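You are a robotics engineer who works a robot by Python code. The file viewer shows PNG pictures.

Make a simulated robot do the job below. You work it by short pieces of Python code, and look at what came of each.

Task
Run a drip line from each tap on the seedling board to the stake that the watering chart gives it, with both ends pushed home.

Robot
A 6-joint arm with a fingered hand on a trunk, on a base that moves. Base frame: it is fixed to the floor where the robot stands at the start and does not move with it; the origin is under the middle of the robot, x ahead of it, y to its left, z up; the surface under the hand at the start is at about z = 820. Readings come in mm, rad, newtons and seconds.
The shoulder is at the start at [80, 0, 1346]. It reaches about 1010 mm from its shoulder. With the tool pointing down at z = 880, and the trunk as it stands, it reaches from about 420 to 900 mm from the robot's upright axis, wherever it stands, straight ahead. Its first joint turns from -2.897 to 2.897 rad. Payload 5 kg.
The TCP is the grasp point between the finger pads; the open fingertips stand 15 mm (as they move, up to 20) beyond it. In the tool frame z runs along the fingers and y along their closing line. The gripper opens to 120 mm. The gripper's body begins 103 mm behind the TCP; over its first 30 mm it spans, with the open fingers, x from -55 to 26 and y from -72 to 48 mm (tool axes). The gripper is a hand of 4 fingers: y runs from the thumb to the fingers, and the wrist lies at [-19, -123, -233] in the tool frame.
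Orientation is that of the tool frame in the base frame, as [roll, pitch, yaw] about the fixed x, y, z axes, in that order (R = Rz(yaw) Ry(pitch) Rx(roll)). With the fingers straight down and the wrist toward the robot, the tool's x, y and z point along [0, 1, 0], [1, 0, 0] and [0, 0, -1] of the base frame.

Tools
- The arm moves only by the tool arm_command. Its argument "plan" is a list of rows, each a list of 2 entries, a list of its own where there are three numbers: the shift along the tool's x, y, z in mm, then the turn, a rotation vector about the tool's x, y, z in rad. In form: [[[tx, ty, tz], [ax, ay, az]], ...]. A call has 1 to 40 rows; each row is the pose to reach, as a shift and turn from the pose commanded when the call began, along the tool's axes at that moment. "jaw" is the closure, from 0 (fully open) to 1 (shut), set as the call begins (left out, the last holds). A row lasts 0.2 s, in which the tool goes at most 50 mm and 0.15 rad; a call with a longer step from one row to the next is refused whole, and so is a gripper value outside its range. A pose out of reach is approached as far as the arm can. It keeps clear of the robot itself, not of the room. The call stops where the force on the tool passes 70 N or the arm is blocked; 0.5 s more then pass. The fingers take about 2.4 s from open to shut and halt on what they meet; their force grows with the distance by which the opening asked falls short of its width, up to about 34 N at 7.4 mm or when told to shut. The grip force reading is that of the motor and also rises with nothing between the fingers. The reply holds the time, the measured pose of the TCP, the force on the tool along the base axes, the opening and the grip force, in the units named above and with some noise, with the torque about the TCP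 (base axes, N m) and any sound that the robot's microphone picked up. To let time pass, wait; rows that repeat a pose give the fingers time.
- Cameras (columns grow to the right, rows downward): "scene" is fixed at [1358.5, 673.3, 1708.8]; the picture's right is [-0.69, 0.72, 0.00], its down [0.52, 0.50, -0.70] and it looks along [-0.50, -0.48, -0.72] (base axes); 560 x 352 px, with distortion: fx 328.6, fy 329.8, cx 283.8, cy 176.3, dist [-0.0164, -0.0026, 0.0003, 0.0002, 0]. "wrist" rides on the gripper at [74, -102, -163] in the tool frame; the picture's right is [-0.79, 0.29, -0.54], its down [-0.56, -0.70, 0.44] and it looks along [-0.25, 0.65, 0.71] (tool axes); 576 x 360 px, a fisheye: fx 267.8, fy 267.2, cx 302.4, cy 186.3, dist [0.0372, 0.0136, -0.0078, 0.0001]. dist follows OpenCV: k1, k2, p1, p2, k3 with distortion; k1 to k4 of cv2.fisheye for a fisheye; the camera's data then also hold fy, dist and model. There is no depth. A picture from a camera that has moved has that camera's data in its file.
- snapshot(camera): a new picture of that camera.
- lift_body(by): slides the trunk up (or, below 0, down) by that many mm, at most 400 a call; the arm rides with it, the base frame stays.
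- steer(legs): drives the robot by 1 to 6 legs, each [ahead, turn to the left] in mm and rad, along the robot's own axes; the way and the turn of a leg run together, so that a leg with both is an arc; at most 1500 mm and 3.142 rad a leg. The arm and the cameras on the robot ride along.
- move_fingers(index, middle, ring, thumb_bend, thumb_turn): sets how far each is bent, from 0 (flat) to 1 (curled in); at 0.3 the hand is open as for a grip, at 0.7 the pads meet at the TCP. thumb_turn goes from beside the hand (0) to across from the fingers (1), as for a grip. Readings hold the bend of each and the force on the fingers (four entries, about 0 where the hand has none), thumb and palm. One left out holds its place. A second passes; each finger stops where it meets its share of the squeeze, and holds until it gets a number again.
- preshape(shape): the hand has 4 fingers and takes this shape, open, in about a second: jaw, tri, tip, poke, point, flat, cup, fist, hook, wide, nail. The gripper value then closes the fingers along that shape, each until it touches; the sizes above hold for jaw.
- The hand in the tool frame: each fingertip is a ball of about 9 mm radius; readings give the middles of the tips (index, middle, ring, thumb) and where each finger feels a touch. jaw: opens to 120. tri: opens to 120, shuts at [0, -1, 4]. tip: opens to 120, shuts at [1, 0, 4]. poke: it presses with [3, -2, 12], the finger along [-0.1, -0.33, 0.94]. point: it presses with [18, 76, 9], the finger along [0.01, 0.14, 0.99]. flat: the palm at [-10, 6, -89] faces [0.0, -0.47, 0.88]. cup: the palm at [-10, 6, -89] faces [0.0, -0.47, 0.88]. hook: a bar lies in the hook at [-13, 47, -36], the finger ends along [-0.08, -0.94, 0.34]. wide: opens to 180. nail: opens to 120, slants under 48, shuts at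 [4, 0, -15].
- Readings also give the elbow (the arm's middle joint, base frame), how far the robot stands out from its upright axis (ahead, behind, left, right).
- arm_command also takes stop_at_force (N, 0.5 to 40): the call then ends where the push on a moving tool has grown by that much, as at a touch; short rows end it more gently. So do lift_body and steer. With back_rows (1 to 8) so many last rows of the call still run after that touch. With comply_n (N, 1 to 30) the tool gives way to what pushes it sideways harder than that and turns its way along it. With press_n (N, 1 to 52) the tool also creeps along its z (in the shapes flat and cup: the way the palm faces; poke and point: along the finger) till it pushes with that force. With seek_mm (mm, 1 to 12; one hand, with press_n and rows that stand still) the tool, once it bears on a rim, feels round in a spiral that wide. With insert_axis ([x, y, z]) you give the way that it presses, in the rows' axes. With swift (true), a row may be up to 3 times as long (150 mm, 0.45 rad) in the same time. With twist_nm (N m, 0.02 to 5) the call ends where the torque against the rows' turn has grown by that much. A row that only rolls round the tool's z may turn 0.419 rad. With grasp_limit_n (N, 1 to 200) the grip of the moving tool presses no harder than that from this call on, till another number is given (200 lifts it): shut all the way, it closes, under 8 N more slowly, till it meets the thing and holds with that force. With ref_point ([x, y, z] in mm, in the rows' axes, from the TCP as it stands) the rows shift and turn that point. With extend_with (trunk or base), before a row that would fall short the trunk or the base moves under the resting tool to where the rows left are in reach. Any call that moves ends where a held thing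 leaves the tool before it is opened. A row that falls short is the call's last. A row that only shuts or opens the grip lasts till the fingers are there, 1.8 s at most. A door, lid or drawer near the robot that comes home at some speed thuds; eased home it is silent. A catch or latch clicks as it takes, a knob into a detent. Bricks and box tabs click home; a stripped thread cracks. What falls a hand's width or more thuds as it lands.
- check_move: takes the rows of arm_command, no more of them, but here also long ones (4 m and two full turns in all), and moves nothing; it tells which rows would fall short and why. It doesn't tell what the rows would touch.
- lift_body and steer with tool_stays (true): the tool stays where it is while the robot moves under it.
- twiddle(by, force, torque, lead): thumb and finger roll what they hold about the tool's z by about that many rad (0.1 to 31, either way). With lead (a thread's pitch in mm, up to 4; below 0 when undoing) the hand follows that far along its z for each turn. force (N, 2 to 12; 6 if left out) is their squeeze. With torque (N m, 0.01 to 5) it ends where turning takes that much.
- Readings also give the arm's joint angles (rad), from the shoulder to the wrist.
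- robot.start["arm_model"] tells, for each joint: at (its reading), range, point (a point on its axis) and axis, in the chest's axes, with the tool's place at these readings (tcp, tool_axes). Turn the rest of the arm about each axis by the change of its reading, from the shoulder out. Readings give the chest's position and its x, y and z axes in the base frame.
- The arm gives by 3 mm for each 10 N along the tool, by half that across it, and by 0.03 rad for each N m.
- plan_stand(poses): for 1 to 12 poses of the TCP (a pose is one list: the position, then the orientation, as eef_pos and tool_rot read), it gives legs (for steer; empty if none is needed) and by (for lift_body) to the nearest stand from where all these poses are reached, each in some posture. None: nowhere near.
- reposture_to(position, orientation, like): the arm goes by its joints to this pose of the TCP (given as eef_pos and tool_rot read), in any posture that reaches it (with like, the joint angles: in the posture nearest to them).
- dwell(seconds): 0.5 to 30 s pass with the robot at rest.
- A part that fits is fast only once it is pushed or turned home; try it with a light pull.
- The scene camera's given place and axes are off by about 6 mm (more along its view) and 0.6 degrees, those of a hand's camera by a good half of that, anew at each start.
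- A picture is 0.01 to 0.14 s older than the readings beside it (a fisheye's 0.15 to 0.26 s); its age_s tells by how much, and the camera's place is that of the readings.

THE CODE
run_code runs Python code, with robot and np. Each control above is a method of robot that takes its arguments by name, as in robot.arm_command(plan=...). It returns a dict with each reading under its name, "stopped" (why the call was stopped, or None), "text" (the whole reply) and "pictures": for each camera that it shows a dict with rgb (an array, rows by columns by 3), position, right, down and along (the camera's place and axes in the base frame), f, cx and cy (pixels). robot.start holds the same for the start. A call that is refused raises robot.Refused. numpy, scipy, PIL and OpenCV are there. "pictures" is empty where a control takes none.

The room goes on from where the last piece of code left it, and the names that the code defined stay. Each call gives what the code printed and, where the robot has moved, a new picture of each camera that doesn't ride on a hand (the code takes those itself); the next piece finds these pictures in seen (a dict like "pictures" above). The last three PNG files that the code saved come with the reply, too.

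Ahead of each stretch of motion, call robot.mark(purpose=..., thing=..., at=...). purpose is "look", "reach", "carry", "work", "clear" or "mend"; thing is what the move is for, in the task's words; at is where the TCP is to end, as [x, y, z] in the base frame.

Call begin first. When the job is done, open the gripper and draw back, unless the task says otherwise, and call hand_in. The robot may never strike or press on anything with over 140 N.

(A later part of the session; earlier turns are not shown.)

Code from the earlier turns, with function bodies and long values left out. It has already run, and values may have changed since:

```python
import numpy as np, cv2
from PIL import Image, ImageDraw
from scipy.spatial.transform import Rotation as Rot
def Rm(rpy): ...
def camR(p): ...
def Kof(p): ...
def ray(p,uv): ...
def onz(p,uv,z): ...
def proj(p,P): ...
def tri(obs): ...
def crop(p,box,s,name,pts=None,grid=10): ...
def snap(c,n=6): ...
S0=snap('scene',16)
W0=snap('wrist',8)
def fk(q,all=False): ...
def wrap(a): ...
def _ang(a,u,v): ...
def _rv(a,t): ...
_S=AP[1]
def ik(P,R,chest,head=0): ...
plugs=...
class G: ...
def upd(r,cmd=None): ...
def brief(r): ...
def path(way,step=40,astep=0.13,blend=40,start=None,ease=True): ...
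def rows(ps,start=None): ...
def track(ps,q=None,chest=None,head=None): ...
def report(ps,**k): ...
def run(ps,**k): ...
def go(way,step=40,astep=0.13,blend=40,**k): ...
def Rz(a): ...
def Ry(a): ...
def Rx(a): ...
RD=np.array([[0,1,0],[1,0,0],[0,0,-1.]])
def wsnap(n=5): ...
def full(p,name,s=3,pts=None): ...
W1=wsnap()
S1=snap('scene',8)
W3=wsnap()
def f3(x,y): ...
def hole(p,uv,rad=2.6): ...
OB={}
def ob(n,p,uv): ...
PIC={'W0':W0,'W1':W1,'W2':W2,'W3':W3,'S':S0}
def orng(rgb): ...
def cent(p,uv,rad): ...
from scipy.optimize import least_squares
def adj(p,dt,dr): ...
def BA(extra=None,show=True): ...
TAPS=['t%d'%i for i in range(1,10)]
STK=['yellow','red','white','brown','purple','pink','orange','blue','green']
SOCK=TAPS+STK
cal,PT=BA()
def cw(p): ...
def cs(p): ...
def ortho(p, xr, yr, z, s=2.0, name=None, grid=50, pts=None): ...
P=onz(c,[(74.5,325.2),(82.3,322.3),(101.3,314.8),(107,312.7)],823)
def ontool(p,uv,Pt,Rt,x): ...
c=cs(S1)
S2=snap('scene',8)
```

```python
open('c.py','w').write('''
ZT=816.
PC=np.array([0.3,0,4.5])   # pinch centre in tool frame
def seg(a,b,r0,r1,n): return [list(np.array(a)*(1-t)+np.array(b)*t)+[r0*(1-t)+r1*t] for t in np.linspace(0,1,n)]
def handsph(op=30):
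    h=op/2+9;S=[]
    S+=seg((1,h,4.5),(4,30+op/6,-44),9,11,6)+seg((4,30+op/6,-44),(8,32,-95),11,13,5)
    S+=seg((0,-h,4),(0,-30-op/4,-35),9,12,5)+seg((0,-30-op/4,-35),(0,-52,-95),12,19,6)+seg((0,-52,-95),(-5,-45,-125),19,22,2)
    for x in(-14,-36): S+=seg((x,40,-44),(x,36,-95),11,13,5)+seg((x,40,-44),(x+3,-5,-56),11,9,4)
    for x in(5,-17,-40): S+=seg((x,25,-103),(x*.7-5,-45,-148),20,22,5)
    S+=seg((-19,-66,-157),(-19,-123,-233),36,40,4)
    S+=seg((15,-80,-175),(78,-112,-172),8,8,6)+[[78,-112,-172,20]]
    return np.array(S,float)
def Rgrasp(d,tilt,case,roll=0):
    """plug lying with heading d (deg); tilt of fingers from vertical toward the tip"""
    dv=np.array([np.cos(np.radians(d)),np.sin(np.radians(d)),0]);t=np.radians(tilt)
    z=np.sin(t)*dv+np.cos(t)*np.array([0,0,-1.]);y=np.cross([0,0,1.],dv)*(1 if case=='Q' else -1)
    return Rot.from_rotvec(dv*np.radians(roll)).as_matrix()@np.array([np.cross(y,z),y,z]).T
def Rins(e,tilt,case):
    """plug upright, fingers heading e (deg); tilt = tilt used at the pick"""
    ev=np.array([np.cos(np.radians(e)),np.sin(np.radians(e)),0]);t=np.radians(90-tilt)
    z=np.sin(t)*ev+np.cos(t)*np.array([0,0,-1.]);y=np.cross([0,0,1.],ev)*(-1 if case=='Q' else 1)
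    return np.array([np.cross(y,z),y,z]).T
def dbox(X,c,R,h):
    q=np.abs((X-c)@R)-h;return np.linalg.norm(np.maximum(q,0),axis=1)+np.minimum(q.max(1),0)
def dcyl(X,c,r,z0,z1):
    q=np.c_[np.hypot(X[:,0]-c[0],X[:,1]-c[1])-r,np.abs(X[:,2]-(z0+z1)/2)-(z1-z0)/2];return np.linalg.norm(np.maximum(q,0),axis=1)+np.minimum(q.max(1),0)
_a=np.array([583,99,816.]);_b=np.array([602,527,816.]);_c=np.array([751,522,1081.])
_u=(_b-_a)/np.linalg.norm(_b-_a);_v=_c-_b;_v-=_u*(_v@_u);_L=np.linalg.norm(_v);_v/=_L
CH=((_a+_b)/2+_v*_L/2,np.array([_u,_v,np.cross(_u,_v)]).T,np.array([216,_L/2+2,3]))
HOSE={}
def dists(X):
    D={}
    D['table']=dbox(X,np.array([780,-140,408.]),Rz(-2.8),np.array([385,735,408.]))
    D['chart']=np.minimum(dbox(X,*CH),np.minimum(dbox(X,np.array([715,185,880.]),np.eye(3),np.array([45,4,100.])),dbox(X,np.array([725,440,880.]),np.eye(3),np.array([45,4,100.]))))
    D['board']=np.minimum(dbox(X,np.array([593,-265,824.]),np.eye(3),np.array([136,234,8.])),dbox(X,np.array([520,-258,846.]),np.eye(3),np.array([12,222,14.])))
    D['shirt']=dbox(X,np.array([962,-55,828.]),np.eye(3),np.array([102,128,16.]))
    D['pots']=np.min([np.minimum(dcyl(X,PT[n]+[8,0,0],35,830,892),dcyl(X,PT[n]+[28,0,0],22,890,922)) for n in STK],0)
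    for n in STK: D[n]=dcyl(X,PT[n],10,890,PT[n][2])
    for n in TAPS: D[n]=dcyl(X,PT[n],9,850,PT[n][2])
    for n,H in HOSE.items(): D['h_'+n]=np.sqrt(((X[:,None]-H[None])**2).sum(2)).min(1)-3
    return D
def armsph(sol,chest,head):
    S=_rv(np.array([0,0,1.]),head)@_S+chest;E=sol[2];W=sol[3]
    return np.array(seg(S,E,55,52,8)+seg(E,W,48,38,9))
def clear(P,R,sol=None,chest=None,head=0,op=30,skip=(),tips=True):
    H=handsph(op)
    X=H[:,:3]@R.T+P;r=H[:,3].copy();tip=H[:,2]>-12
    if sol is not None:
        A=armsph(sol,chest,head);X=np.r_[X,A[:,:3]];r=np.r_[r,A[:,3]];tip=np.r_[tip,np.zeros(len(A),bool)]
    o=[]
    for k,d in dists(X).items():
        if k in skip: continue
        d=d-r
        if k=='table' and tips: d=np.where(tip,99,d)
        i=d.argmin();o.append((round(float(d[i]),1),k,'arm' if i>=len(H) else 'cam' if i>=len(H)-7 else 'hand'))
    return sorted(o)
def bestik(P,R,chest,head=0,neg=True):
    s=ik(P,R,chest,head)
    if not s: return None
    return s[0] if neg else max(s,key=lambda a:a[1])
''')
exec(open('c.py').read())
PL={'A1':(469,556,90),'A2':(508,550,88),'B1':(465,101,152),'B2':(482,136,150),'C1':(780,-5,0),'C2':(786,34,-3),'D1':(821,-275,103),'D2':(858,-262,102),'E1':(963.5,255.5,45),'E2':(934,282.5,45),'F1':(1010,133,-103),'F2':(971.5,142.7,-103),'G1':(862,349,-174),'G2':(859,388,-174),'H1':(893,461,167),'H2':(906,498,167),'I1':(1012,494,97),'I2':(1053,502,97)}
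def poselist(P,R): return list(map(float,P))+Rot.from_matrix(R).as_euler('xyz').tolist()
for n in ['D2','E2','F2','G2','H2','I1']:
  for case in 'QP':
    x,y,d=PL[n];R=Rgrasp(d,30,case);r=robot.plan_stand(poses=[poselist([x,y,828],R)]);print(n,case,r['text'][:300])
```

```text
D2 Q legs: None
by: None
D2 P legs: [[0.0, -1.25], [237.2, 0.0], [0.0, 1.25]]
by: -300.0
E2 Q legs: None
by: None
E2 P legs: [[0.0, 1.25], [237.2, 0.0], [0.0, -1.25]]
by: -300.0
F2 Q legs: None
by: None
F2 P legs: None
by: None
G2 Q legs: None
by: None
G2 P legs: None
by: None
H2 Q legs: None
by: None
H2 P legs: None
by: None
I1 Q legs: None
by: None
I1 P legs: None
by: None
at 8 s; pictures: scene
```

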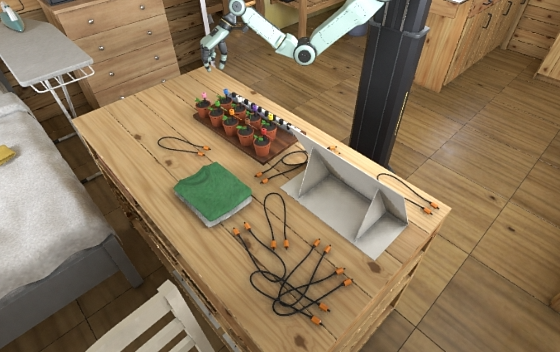

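```python
def search(n,bases,zs,tilts=(15,25,35,45),cases='QP',dy=(0,),rolls=(0,),top=4,pl=None,q=False):
    x,y,d=pl or PL[n];out=[]
    for case in cases:
      for t in tilts:
        for dd in dy:
         for ro in rolls:
          R=Rgrasp(d+dd,t,case,ro);P=np.array([x,y,ZT+10])-R@PC
          ch=clear(P,R,op=30)
          if ch[0][0]<0: continue
          for b in bases:
            for z in zs:
              c=np.array([b[0],b[1],z],float);h=np.radians(b[2]) if len(b)>2 else 0
              s=bestik(P,R,c,h)
              if s is None or s[1]<0.08: continue
              o=clear(P,R,s,c,h);arm=[a for a in o if a[2]=='arm']
              A=armsph(s,c,h);da=min((v-A[:,3]).min() for v in dists(A[:,:3]).values())
              out.append((min(da,40)+min(ch[0][0],15),case,t,dd,ro,b,z,round(da),ch[0],round(s[1],2)))
    out.sort(key=lambda a:(-a[0]-a[2]*.3))
    print(n,len(out))
    for a in out[:top]: print('   ',a[1:])
    return out
bases=[(40,y) for y in range(-450,301,150)]
zs=[1100,1200,1300,1400,1500]
for n in ['A1','A2','B1','B2','C1','C2','D1','D2','E1','E2','F1','F2']: search(n,bases,zs,top=3)
```

```text
A1 83
    ('Q', 45, 0, 0, (40, -150), 1100, 57, (12.6, 'table', 'hand'), np.float64(0.34))
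    ('Q', 45, 0, 0, (40, 0), 1200, 57, (12.6, 'table', 'hand'), np.float64(0.13))
    ('Q', 45, 0, 0, (40, 0), 1300, 57, (12.6, 'table', 'hand'), np.float64(0.27))
A2 78
    ('P', 35, 0, 0, (40, -150), 1100, 96, (15.7, 'table', 'hand'), np.float64(0.58))
    ('P', 35, 0, 0, (40, -150), 1200, 131, (15.7, 'table', 'hand'), np.float64(0.78))
    ('P', 35, 0, 0, (40, -150), 1300, 160, (15.7, 'table', 'hand'), np.float64(1.01))
B1 63
    ('P', 35, 0, 0, (40, -450), 1200, 46, (15.7, 'table', 'hand'), np.float64(0.46))
    ('P', 35, 0, 0, (40, -450), 1300, 50, (15.7, 'table', 'hand'), np.float64(0.65))
    ('P', 35, 0, 0, (40, -450), 1400, 50, (15.7, 'table', 'hand'), np.float64(0.87))
B2 66
    ('P', 35, 0, 0, (40, -450), 1200, 51, (15.7, 'table', 'hand'), np.float64(0.54))
    ('P', 35, 0, 0, (40, -450), 1300, 58, (15.7, 'table', 'hand'), np.float64(0.74))
    ('P', 35, 0, 0, (40, -450), 1400, 63, (15.7, 'table', 'hand'), np.float64(0.85))
C1 16
    ('Q', 15, 0, 0, (40, -450), 1200, 45, (14.7, 'pots', 'hand'), np.float64(0.67))
    ('Q', 15, 0, 0, (40, -450), 1300, 88, (14.7, 'pots', 'hand'), np.float64(0.56))
    ('Q', 15, 0, 0, (40, -300), 1300, 65, (14.7, 'pots', 'hand'), np.float64(0.62))
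C2 94
    ('Q', 35, 0, 0, (40, -450), 1300, 51, (12.5, 'pots', 'cam'), np.float64(0.87))
    ('Q', 35, 0, 0, (40, -450), 1400, 53, (12.5, 'pots', 'cam'), np.float64(0.29))
    ('Q', 35, 0, 0, (40, -300), 1400, 53, (12.5, 'pots', 'cam'), np.float64(1.0))
D1 45
    ('P', 35, 0, 0, (40, -450), 1400, 43, (15.7, 'table', 'hand'), np.float64(0.66))
    ('P', 35, 0, 0, (40, -300), 1400, 48, (15.7, 'table', 'hand'), np.float64(0.43))
    ('P', 35, 0, 0, (40, -150), 1300, 43, (15.7, 'table', 'hand'), np.float64(0.44))
D2 39
    ('P', 35, 0, 0, (40, -300), 1300, 43, (15.7, 'table', 'hand'), np.float64(0.71))
    ('P', 25, 0, 0, (40, -450), 1300, 45, (17.5, 'table', 'hand'), np.float64(0.9))
    ('P', 25, 0, 0, (40, -450), 1400, 81, (17.5, 'table', 'hand'), np.float64(0.49))
E1 22
    ('P', 35, 0, 0, (40, 0), 1300, -27, (15.3, 'chart', 'hand'), np.float64(0.32))
    ('P', 35, 0, 0, (40, 300), 1300, -28, (15.3, 'chart', 'hand'), np.float64(0.81))
    ('P', 35, 0, 0, (40, 150), 1300, -29, (15.3, 'chart', 'hand'), np.float64(0.79))
E2 16
    ('P', 15, 0, 0, (40, 150), 1300, -25, (14.4, 'chart', 'hand'), np.float64(0.61))
    ('P', 15, 0, 0, (40, 300), 1300, -26, (14.4, 'chart', 'hand'), np.float64(0.79))
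    ('P', 15, 0, 0, (40, 300), 1100, -36, (14.4, 'chart', 'hand'), np.float64(0.52))
F1 0
F2 2
    ('Q', 15, 0, 0, (40, 150), 1100, -32, (18.4, 'table', 'hand'), np.float64(0.43))
    ('Q', 15, 0, 0, (40, 300), 1100, -35, (18.4, 'table', 'hand'), np.float64(0.36))
at 8 s; pictures: none, as the robot has not moved
```

```python
bases=[(70,y) for y in (-300,-225,-150,-75,0)]
zs=[1000,1100,1200,1300]
for n in ['E1','E2','F1','F2']:
    o=search(n,bases,zs,tilts=(-45,-30,-15,0,15,30,45),dy=(-30,-15,0,15,30),rolls=(-20,0,20),top=0)
    o=[a for a in o if a[7]>15 and a[8][0]>5]
    o.sort(key=lambda a:(abs(a[3])+abs(a[4])*1.5-a[2]*.2,-a[7]))
    for a in o[:6]: print('   ',a[1:])
bases=[(190,860,-40),(260,920,-35),(100,750,-30)]
for n in ['G1','G2','H1','H2','I1','I2']:
    o=search(n,bases,[1100,1200,1300,1400],tilts=(-45,-30,-15,0,15,30,45),dy=(-30,-15,0,15,30),top=0)
    o=[a for a in o if a[7]>15 and a[8][0]>5]
    o.sort(key=lambda a:(abs(a[3])+abs(a[4])*1.5-a[2]*.5,-a[7]))
    for a in o[:6]: print('   ',a[1:])
```

```text
E1 232
E2 171
    ('Q', 30, -30, 20, (70, -75), 1000, 18, (5.4, 'table', 'hand'), np.float64(0.28))
F1 218
    ('Q', -30, 0, 20, (70, -75), 1200, 33, (5.1, 'table', 'hand'), np.float64(0.91))
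    ('Q', -30, 0, 20, (70, -150), 1200, 31, (5.1, 'table', 'hand'), np.float64(0.77))
    ('Q', -30, 0, 20, (70, -75), 1300, 31, (5.1, 'table', 'hand'), np.float64(0.5))
    ('Q', -30, 0, 20, (70, -225), 1200, 30, (5.1, 'table', 'hand'), np.float64(0.49))
    ('Q', -30, 0, 20, (70, 0), 1200, 19, (5.1, 'table', 'hand'), np.float64(0.97))
    ('Q', -30, 0, 20, (70, 0), 1300, 18, (5.1, 'table', 'hand'), np.float64(0.62))
F2 334
    ('Q', -15, 15, 0, (70, -150), 1100, 31, (18.7, 'table', 'hand'), np.float64(0.61))
    ('Q', -15, 15, 0, (70, -150), 1000, 30, (18.7, 'table', 'hand'), np.float64(0.61))
    ('Q', -15, 15, 0, (70, -150), 1200, 28, (18.7, 'table', 'hand'), np.float64(0.38))
    ('Q', -15, 15, 0, (70, -75), 1100, 21, (18.7, 'table', 'hand'), np.float64(0.74))
    ('Q', -15, 15, 0, (70, -75), 1200, 16, (18.7, 'table', 'hand'), np.float64(0.65))
    ('Q', -30, 15, 0, (70, -150), 1200, 56, (5.5, 'shirt', 'hand'), np.float64(0.49))
G1 105
    ('Q', 30, 0, 0, (260, 920, -35), 1100, 40, (16.1, 'table', 'hand'), np.float64(0.34))
    ('Q', 45, 15, 0, (260, 920, -35), 1100, 74, (12.6, 'table', 'hand'), np.float64(0.41))
    ('Q', 15, 0, 0, (260, 920, -35), 1100, 21, (18.4, 'table', 'hand'), np.float64(0.28))
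    ('Q', 30, 15, 0, (260, 920, -35), 1100, 48, (16.1, 'table', 'hand'), np.float64(0.36))
    ('Q', 30, 15, 0, (260, 920, -35), 1200, 38, (16.1, 'table', 'hand'), np.float64(0.51))
    ('Q', 30, 15, 0, (260, 920, -35), 1300, 28, (16.1, 'table', 'hand'), np.float64(0.47))
G2 121
    ('Q', 30, 0, 0, (260, 920, -35), 1100, 70, (16.1, 'table', 'hand'), np.float64(0.21))
    ('Q', 30, 0, 0, (260, 920, -35), 1200, 59, (16.1, 'table', 'hand'), np.float64(0.37))
    ('Q', 45, 15, 0, (260, 920, -35), 1100, 103, (12.6, 'table', 'hand'), np.float64(0.31))
    ('Q', 45, 15, 0, (260, 920, -35), 1200, 93, (12.6, 'table', 'hand'), np.float64(0.45))
    ('Q', 15, 0, 0, (260, 920, -35), 1100, 46, (18.4, 'table', 'hand'), np.float64(0.19))
    ('Q', 15, 0, 0, (260, 920, -35), 1200, 37, (18.4, 'table', 'hand'), np.float64(0.35))
H1 204
    ('Q', 15, 0, 0, (260, 920, -35), 1200, 97, (18.4, 'table', 'hand'), np.float64(0.18))
    ('Q', 15, 0, 0, (260, 920, -35), 1300, 91, (18.4, 'table', 'hand'), np.float64(0.42))
    ('Q', 15, 0, 0, (190, 860, -40), 1100, 71, (18.4, 'table', 'hand'), np.float64(0.21))
    ('Q', 30, 15, 0, (260, 920, -35), 1100, 122, (16.1, 'table', 'hand'), np.float64(0.12))
    ('Q', 30, 15, 0, (260, 920, -35), 1200, 114, (16.1, 'table', 'hand'), np.float64(0.28))
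    ('Q', 0, 0, 0, (260, 920, -35), 1200, 91, (19.5, 'table', 'hand'), np.float64(0.21))
H2 234
    ('Q', 15, 0, 0, (260, 920, -35), 1200, 126, (18.4, 'table', 'hand'), np.float64(0.13))
    ('Q', 15, 0, 0, (260, 920, -35), 1300, 120, (18.4, 'table', 'hand'), np.float64(0.36))
    ('Q', 30, 15, 0, (260, 920, -35), 1200, 141, (16.1, 'table', 'hand'), np.float64(0.23))
    ('Q', 0, 0, 0, (260, 920, -35), 1200, 122, (19.5, 'table', 'hand'), np.float64(0.17))
    ('Q', 0, 0, 0, (260, 920, -35), 1300, 118, (19.5, 'table', 'hand'), np.float64(0.36))
    ('Q', 0, 0, 0, (260, 920, -35), 1400, 114, (19.5, 'table', 'hand'), np.float64(0.6))
I1 167
    ('P', -15, 0, 0, (260, 920, -35), 1100, 49, (18.4, 'table', 'hand'), np.float64(0.5))
    ('P', -15, 0, 0, (260, 920, -35), 1200, 40, (18.4, 'table', 'hand'), np.float64(0.69))
    ('P', -15, 0, 0, (260, 920, -35), 1300, 33, (18.4, 'table', 'hand'), np.float64(0.89))
    ('P', -15, 0, 0, (260, 920, -35), 1400, 31, (18.4, 'table', 'hand'), np.float64(0.46))
    ('P', -15, 0, 0, (190, 860, -40), 1100, 26, (18.4, 'table', 'hand'), np.float64(0.64))
    ('P', -15, 0, 0, (190, 860, -40), 1200, 19, (18.4, 'table', 'hand'), np.float64(0.83))
I2 100
    ('P', 0, 0, 0, (260, 920, -35), 1100, 25, (19.5, 'table', 'hand'), np.float64(0.62))
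    ('P', -15, 0, 0, (260, 920, -35), 1100, 67, (18.4, 'table', 'hand'), np.float64(0.61))
    ('P', -15, 0, 0, (260, 920, -35), 1200, 59, (18.4, 'table', 'hand'), np.float64(0.8))
    ('P', -15, 0, 0, (260, 920, -35), 1300, 52, (18.4, 'table', 'hand'), np.float64(0.62))
    ('P', -15, 0, 0, (190, 860, -40), 1100, 38, (18.4, 'table', 'hand'), np.float64(0.63))
    ('P', -15, 0, 0, (190, 860, -40), 1200, 32, (18.4, 'table', 'hand'), np.float64(0.46))
at 8 s; pictures: none, as the robot has not moved
```

```python
def standxy(legs):
    x=y=h=0
    for a,t in legs or []:
        if abs(t)<1e-6: x+=a*np.cos(h);y+=a*np.sin(h)
        else: x+=a/t*(np.sin(h+t)-np.sin(h));y-=a/t*(np.cos(h+t)-np.cos(h))
        h+=t
    return round(x),round(y),round(h,2)
for P in [(950,-170,900),(1000,-170,900),(1050,-170,900),(1100,-170,900),(1150,-170,900),(1000,500,900),(1100,500,900),(1200,500,900),(0,1600,900),(-1600,0,900),(600,-1500,900)]:
    r=robot.plan_stand(poses=[poselist(P,Ry(-15)@RD)]);print(P,r.get('legs'),r.get('by'),standxy(r.get('legs')))
```

```text
(950, -170, 900) [[0.0, -1.107], [167.7, 0.0], [0.0, 1.107]] -200.0 (75, -150, 0.0)
(1000, -170, 900) [[0.0, -1.107], [167.7, 0.0], [0.0, 1.107]] -200.0 (75, -150, 0.0)
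(1050, -170, 900) None None (0, 0, 0)
(1100, -170, 900) None None (0, 0, 0)
(1150, -170, 900) None None (0, 0, 0)
(1000, 500, 900) [[0.0, 1.374], [382.4, 0.0], [0.0, -1.374]] -200.0 (75, 375, 0.0)
(1100, 500, 900) None None (0, 0, 0)
(1200, 500, 900) None None (0, 0, 0)
(0, 1600, 900) [[0.0, -1.304], [-855.1, 0.0], [0.0, 2.351]] -200.0 (-225, 825, 1.05)
(-1600, 0, 900) None None (0, 0, 0)
(600, -1500, 900) [[0.0, -1.499], [1052.7, 0.0], [0.0, 1.499]] 0.0 (76, -1050, 0.0)
at 8 s; pictures: scene
```

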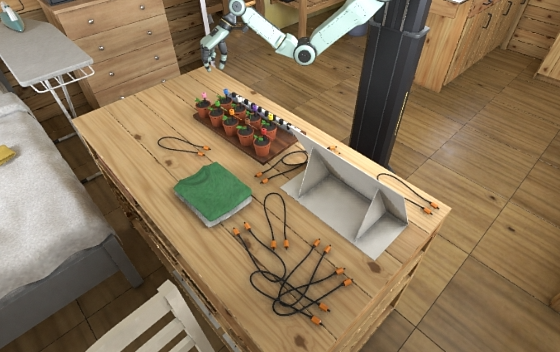

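```python
c=cs(S0)
for uv in [(302,44),(262,33),(226,22),(356,35),(213,64),(408,68)]: print(uv,onz(c,uv,0))
print(proj(c,[[-400,-740,0],[-400,-740,1000],[0,-900,0],[-500,0,0]]))
```

```text
(302, 44) [-1645.56 -1845.18    -0.  ]
(262, 33) [-1545.11 -2435.58     0.  ]
(226, 22) [-1470.52 -3062.78     0.  ]
(356, 35) [-2312.41 -1518.53     0.  ]
(213, 64) [ -594.79 -2232.03     0.  ]
(408, 68) [-1975.35  -614.54     0.  ]
[[304.28 128.45]
 [310.75   2.08]
 [257.24 142.34]
 [386.84 163.36]]
at 8 s; pictures: none, as the robot has not moved
```

```python
def steer(legs,**k):
    r=upd(robot.steer(legs=legs,**k));G.cP,G.cR=G.P.copy(),G.R.copy();brief(r);print(r['robot x, y, heading'],r['stands out'],r['chest position']);return r
def lift(by,**k):
    r=upd(robot.lift_body(by=by,**k));G.cP,G.cR=G.P.copy(),G.R.copy();brief(r);print(r['chest position']);return r
robot.mark(purpose='reach',thing='drip line behind the board',at=[636,-650,1020])
r=steer([[-220,0],[0,-1.12],[336,1.12]])
W4=wsnap();full(W4,'w.png')
```

```text
t 16.5 stop None P [645.5, -634.2, 1021.3] F [0.4, -0.2, -0.4] T [-0.02, 0.03, 0.03] w 37.2 gf 0.1 ff [0.0, 0.1, 0.0, 0.0, 0.0, 0.0] q [0.911, 0.707, 0.0, 1.534, 0.422, -1.613, -0.499]
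[59.0, -163.9, 0.01] [639.0, 296.0, 338.0, 541.0] [56.5, -165.3, 1345.8]
at 16 s; pictures: scene, w.png
```

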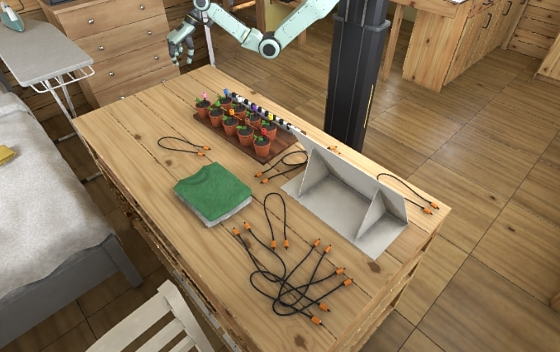

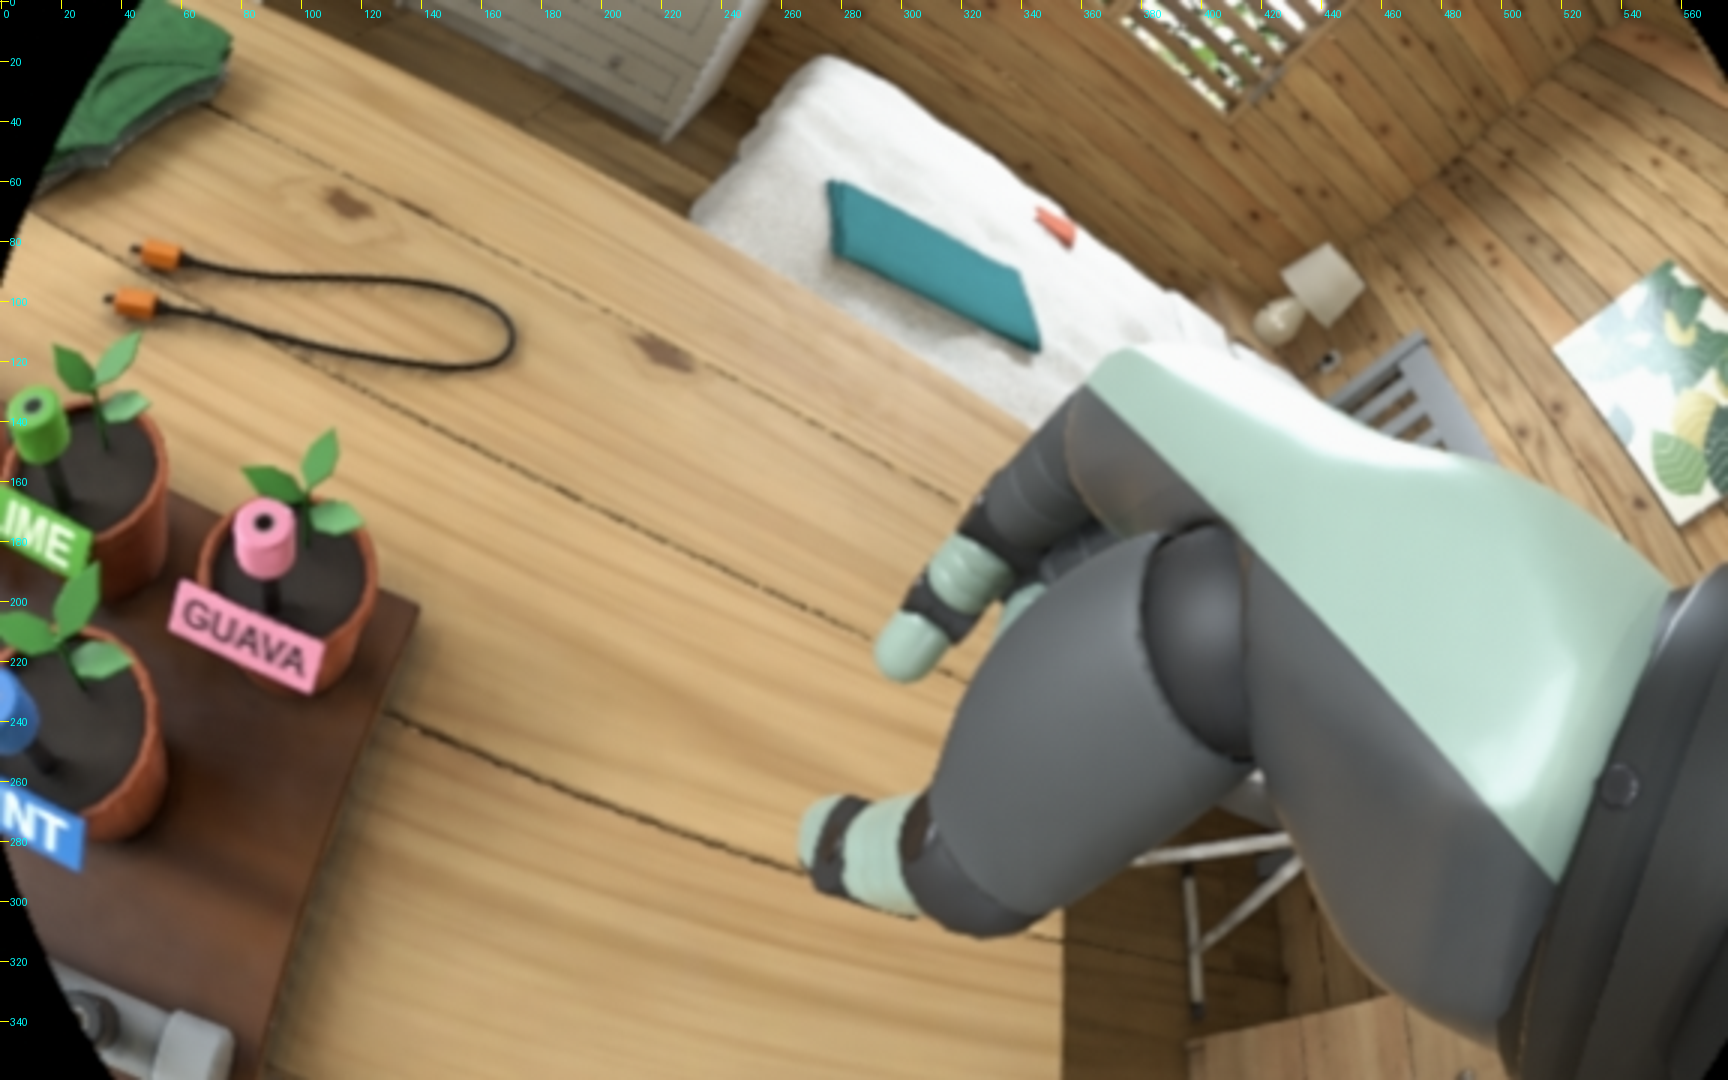

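```python
_upd=upd
def upd(r,cmd=None):
    _upd(r,cmd);a=r['chest axes'][0];G.head=np.arctan2(a[1],a[0]);return r
upd(G.r);print(G.head)
c=cw(W4)
for n,v in dict(pink=(264,523),green=(33,405)).items():
    h=hole(W4,f3(*v));print(n,h,proj(c,PT[n]),onz(c,h,941)-PT[n])
for n,v in dict(D1=(136,303),D2=(160,255)).items():
    h=cent(W4,f3(*v),10);print(n,h,onz(c,h,823.7)-PT[n])
ortho(cw(W3),(790,900),(-330,-220),823.5,7,'a.png',grid=10)
ortho(cw(W4),(790,900),(-330,-220),823.5,7,'b.png',grid=10)
for n in('D1','D2'): search(n,[(G.chest[0],G.chest[1])],[1250,1300,1346,1400],tilts=(30,35,40,45),top=8)
```

```text
0.016000234626782458
pink [ 87.54 173.77] [ 89.73 175.95] [ 1.11  3.02 -0.02]
green [ 10.55 134.84] [ 12.01 137.02] [ 1.33  3.25 -0.02]
D1 [ 45.23 101.26] [0.39 4.38 0.06]
D2 [53.44 85.23] [1.35 4.9  0.1 ]
D1 9
    ('P', 35, 0, 0, (np.float64(56.5), np.float64(-165.3)), 1346, 46, (15.7, 'table', 'hand'), np.float64(0.44))
    ('P', 30, 0, 0, (np.float64(56.5), np.float64(-165.3)), 1300, 48, (16.7, 'table', 'hand'), np.float64(0.62))
    ('P', 30, 0, 0, (np.float64(56.5), np.float64(-165.3)), 1346, 56, (16.7, 'table', 'hand'), np.float64(0.65))
    ('P', 35, 0, 0, (np.float64(56.5), np.float64(-165.3)), 1300, 38, (15.7, 'table', 'hand'), np.float64(0.63))
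    ('P', 30, 0, 0, (np.float64(56.5), np.float64(-165.3)), 1250, 29, (16.7, 'table', 'hand'), np.float64(0.52))
    ('P', 40, 0, 0, (np.float64(56.5), np.float64(-165.3)), 1300, 28, (12.8, 'table', 'hand'), np.float64(0.53))
    ('P', 35, 0, 0, (np.float64(56.5), np.float64(-165.3)), 1250, 23, (15.7, 'table', 'hand'), np.float64(0.52))
    ('P', 40, 0, 0, (np.float64(56.5), np.float64(-165.3)), 1250, 20, (12.8, 'table', 'hand'), np.float64(0.53))
D2 5
    ('P', 35, 0, 0, (np.float64(56.5), np.float64(-165.3)), 1300, 60, (15.7, 'table', 'hand'), np.float64(0.36))
    ('P', 35, 0, 0, (np.float64(56.5), np.float64(-165.3)), 1250, 40, (15.7, 'table', 'hand'), np.float64(0.64))
    ('P', 30, 0, 0, (np.float64(56.5), np.float64(-165.3)), 1300, 56, (16.7, 'table', 'hand'), np.float64(0.6))
    ('P', 30, 0, 0, (np.float64(56.5), np.float64(-165.3)), 1250, 38, (16.7, 'table', 'hand'), np.float64(0.63))
    ('P', 40, 0, 0, (np.float64(56.5), np.float64(-165.3)), 1250, 38, (12.8, 'table', 'hand'), np.float64(0.47))
at 16 s; pictures: a.png, b.png
```

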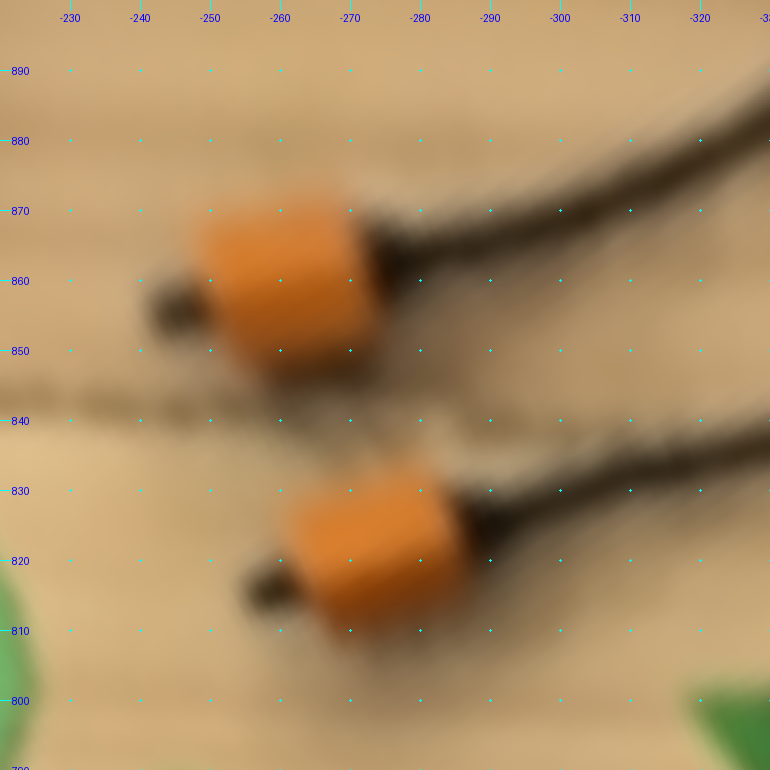

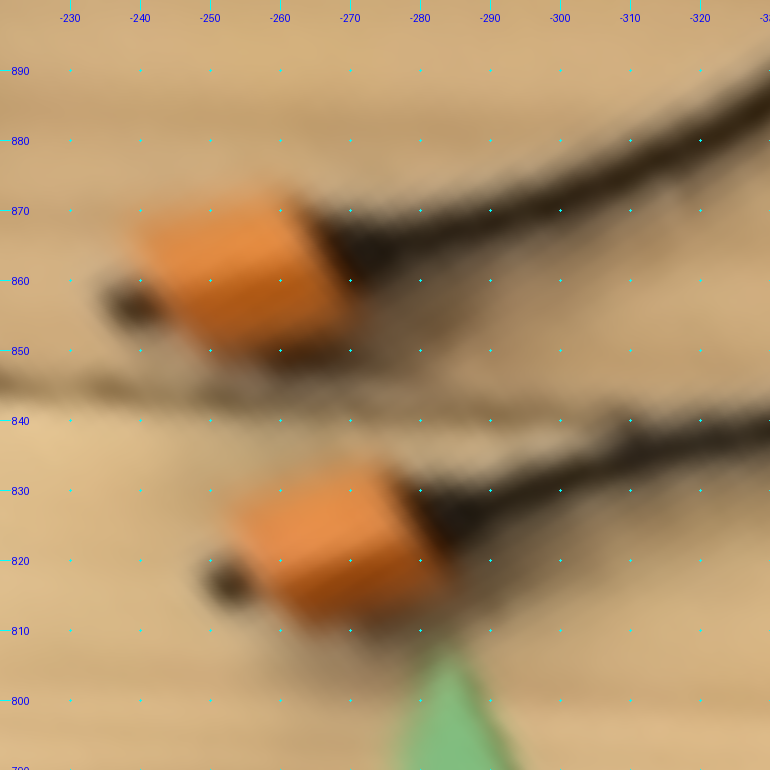

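```python
def pclear(ps,op=30,skip=(),n=3,chest=None):
    o=track(ps,chest=chest);best={}
    for i,((P,R),s) in enumerate(zip(ps,o)):
        for d,k,w in clear(P,R,s,G.chest if chest is None else chest,G.head,op,skip):
            if k not in best or d<best[k][0]: best[k]=(d,k,w,i)
    b=sorted(best.values());print('  clear',b[:n]);return b
def plan(way,step=40,astep=0.13,blend=40,op=30,skip=(),chk=True,n=3):
    ps=path(way,step,astep,blend);ok=report(ps)
    if ok: pclear(ps,op,skip,n)
    if chk:
        t=robot.check_move(plan=rows(ps[:40]))['text'].split('\n')[0]
        if 'every row' not in t: print(t);ok=False
    return ps if ok else None
R=Rgrasp(106,35,'P');Pg=np.array([821,-270.5,ZT+10])-R@PC
ps=plan([((760,-480,1030),Rgrasp(95,20,'P')),(Pg+[0,-15,110],R),(Pg+[0,0,38],R)])
```

```text
rows 14 margin 0.30 maxdq 0.11 elbow zmin 1065 qend [ 0.46  0.88  0.    0.61  0.86 -1.36 -0.64]
  clear [(50.7, 'pots', 'hand', 13), (53.7, 'table', 'hand', 13), (67.2, 'board', 'hand', 13)]
at 16 s; pictures: scene
```

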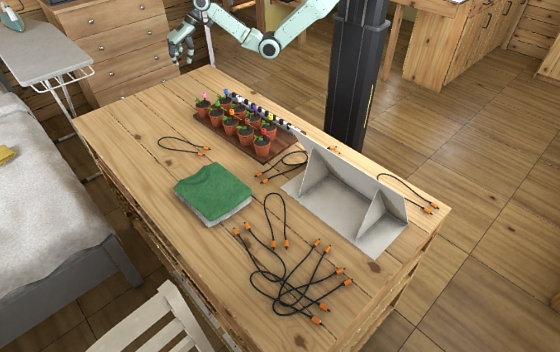

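```python
robot.mark(purpose='reach',thing='drip line D, first end',at=Pg.round().tolist())
r=run(ps,jaw=1-26/120)
W5=wsnap();print(r['fingertips'],G.P-G.cP,Rot.from_matrix(G.cR.T@G.R).as_rotvec()*1e3)
full(W5,'w.png')
c=cw(W5);tips=np.array(r['fingertips'])@G.R.T+G.P
crop(W5,(230,180,350,300),8,'a.png',pts=np.r_[proj(c,tips[[0,3]]),[proj(c,[821,-270.5,823.5])]])
```

```text
t 19.7 stop None P [822.0, -272.4, 869.5] F [0.1, 0.2, -0.7] T [-0.06, -0.01, 0.03] w 23.3 gf 0.1 ff [0.1, 0.0, 0.0, 0.0, 0.0, 0.1] q [0.457, 0.876, 0.0, 0.609, 0.86, -1.367, -0.644]
    ["joints allow a turn about the tool's z of: [1.745, 0.0]"]
[[1.1, 21.9, 4.7], [-12.2, -3.6, -55.2], [-32.9, -8.1, -64.9], [-0.7, -23.0, 3.3]] [0.22 0.82 1.99] [ 0.53  1.14 -1.6 ]
at 20 s; pictures: scene, w.png, a.png
```

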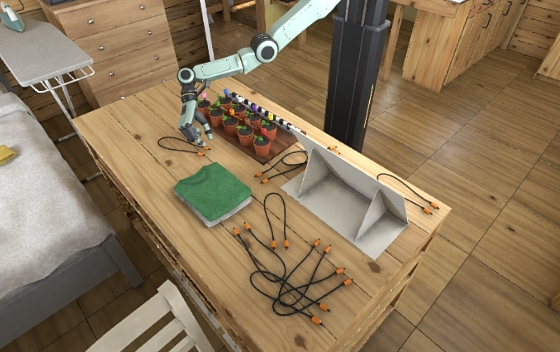

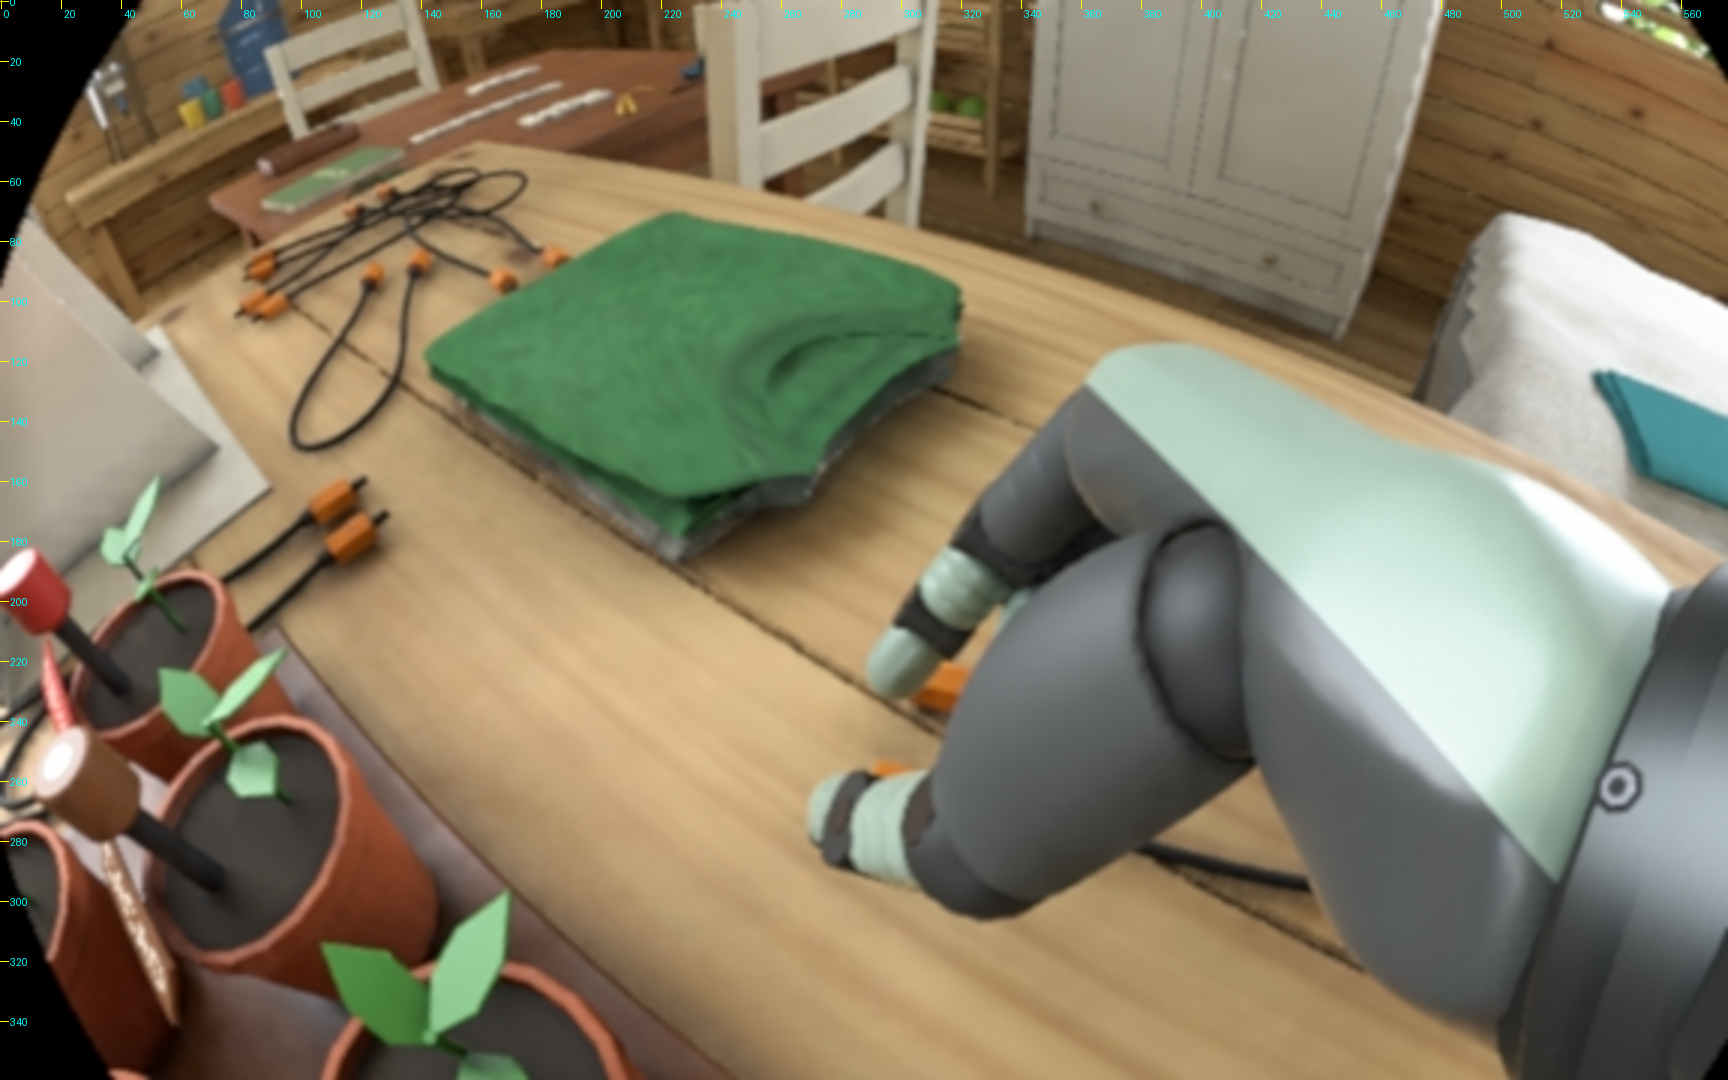

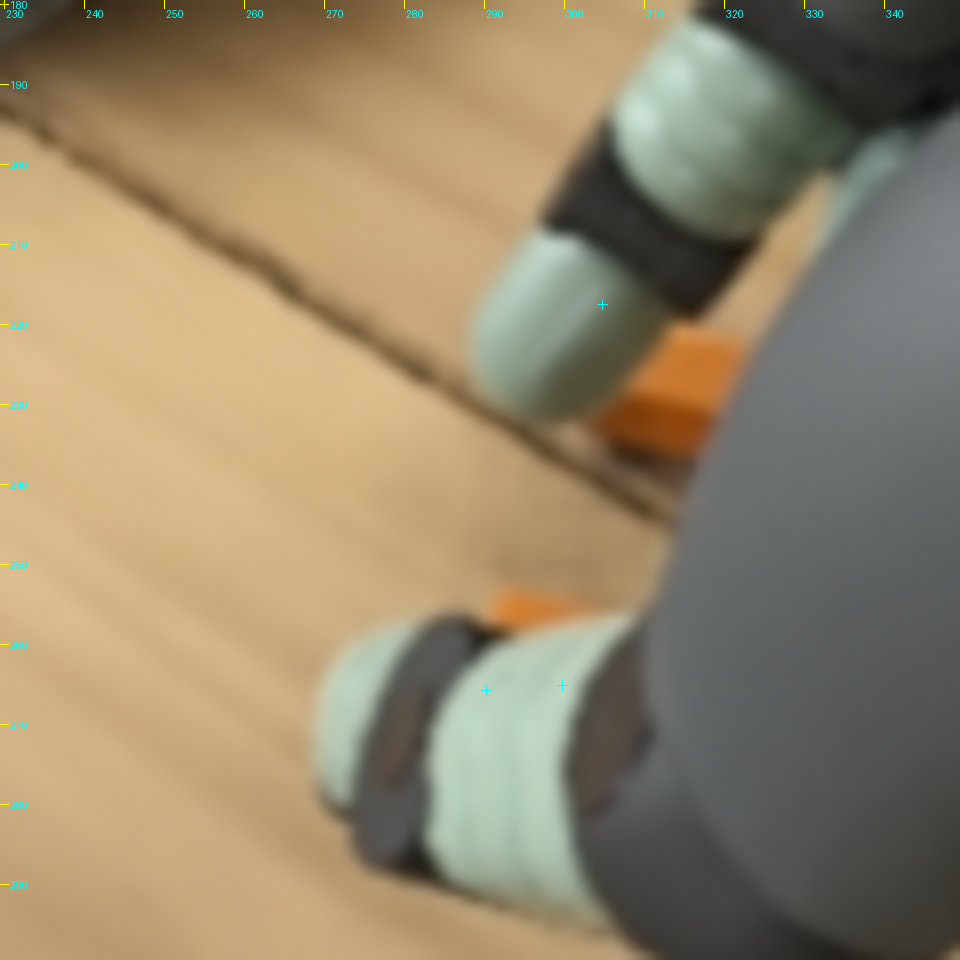

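```python
PIC['W4']=W4;PIC['W5']=W5;STAND={'W4':1,'W5':1}
for n,v in dict(pink=(264,523),green=(33,405)).items(): ob(n,'W4',hole(W4,f3(*v)))
for n,v in dict(D1=(136,303),D2=(160,255)).items(): ob(n,'W4',cent(W4,f3(*v),10))
crop(W5,(0,140,150,300),7,'a.png',pts=proj(cw(W5),[PT[k]+[1.2,3.5,0] for k in('red','brown','C1','C2')]))
crop(W5,(70,50,200,120),9,'b.png',pts=proj(cw(W5),[PT[k]+[0,4.5,0] for k in('E1','E2','F1','F2')]))
```

```text
at 20 s; pictures: a.png, b.png
```

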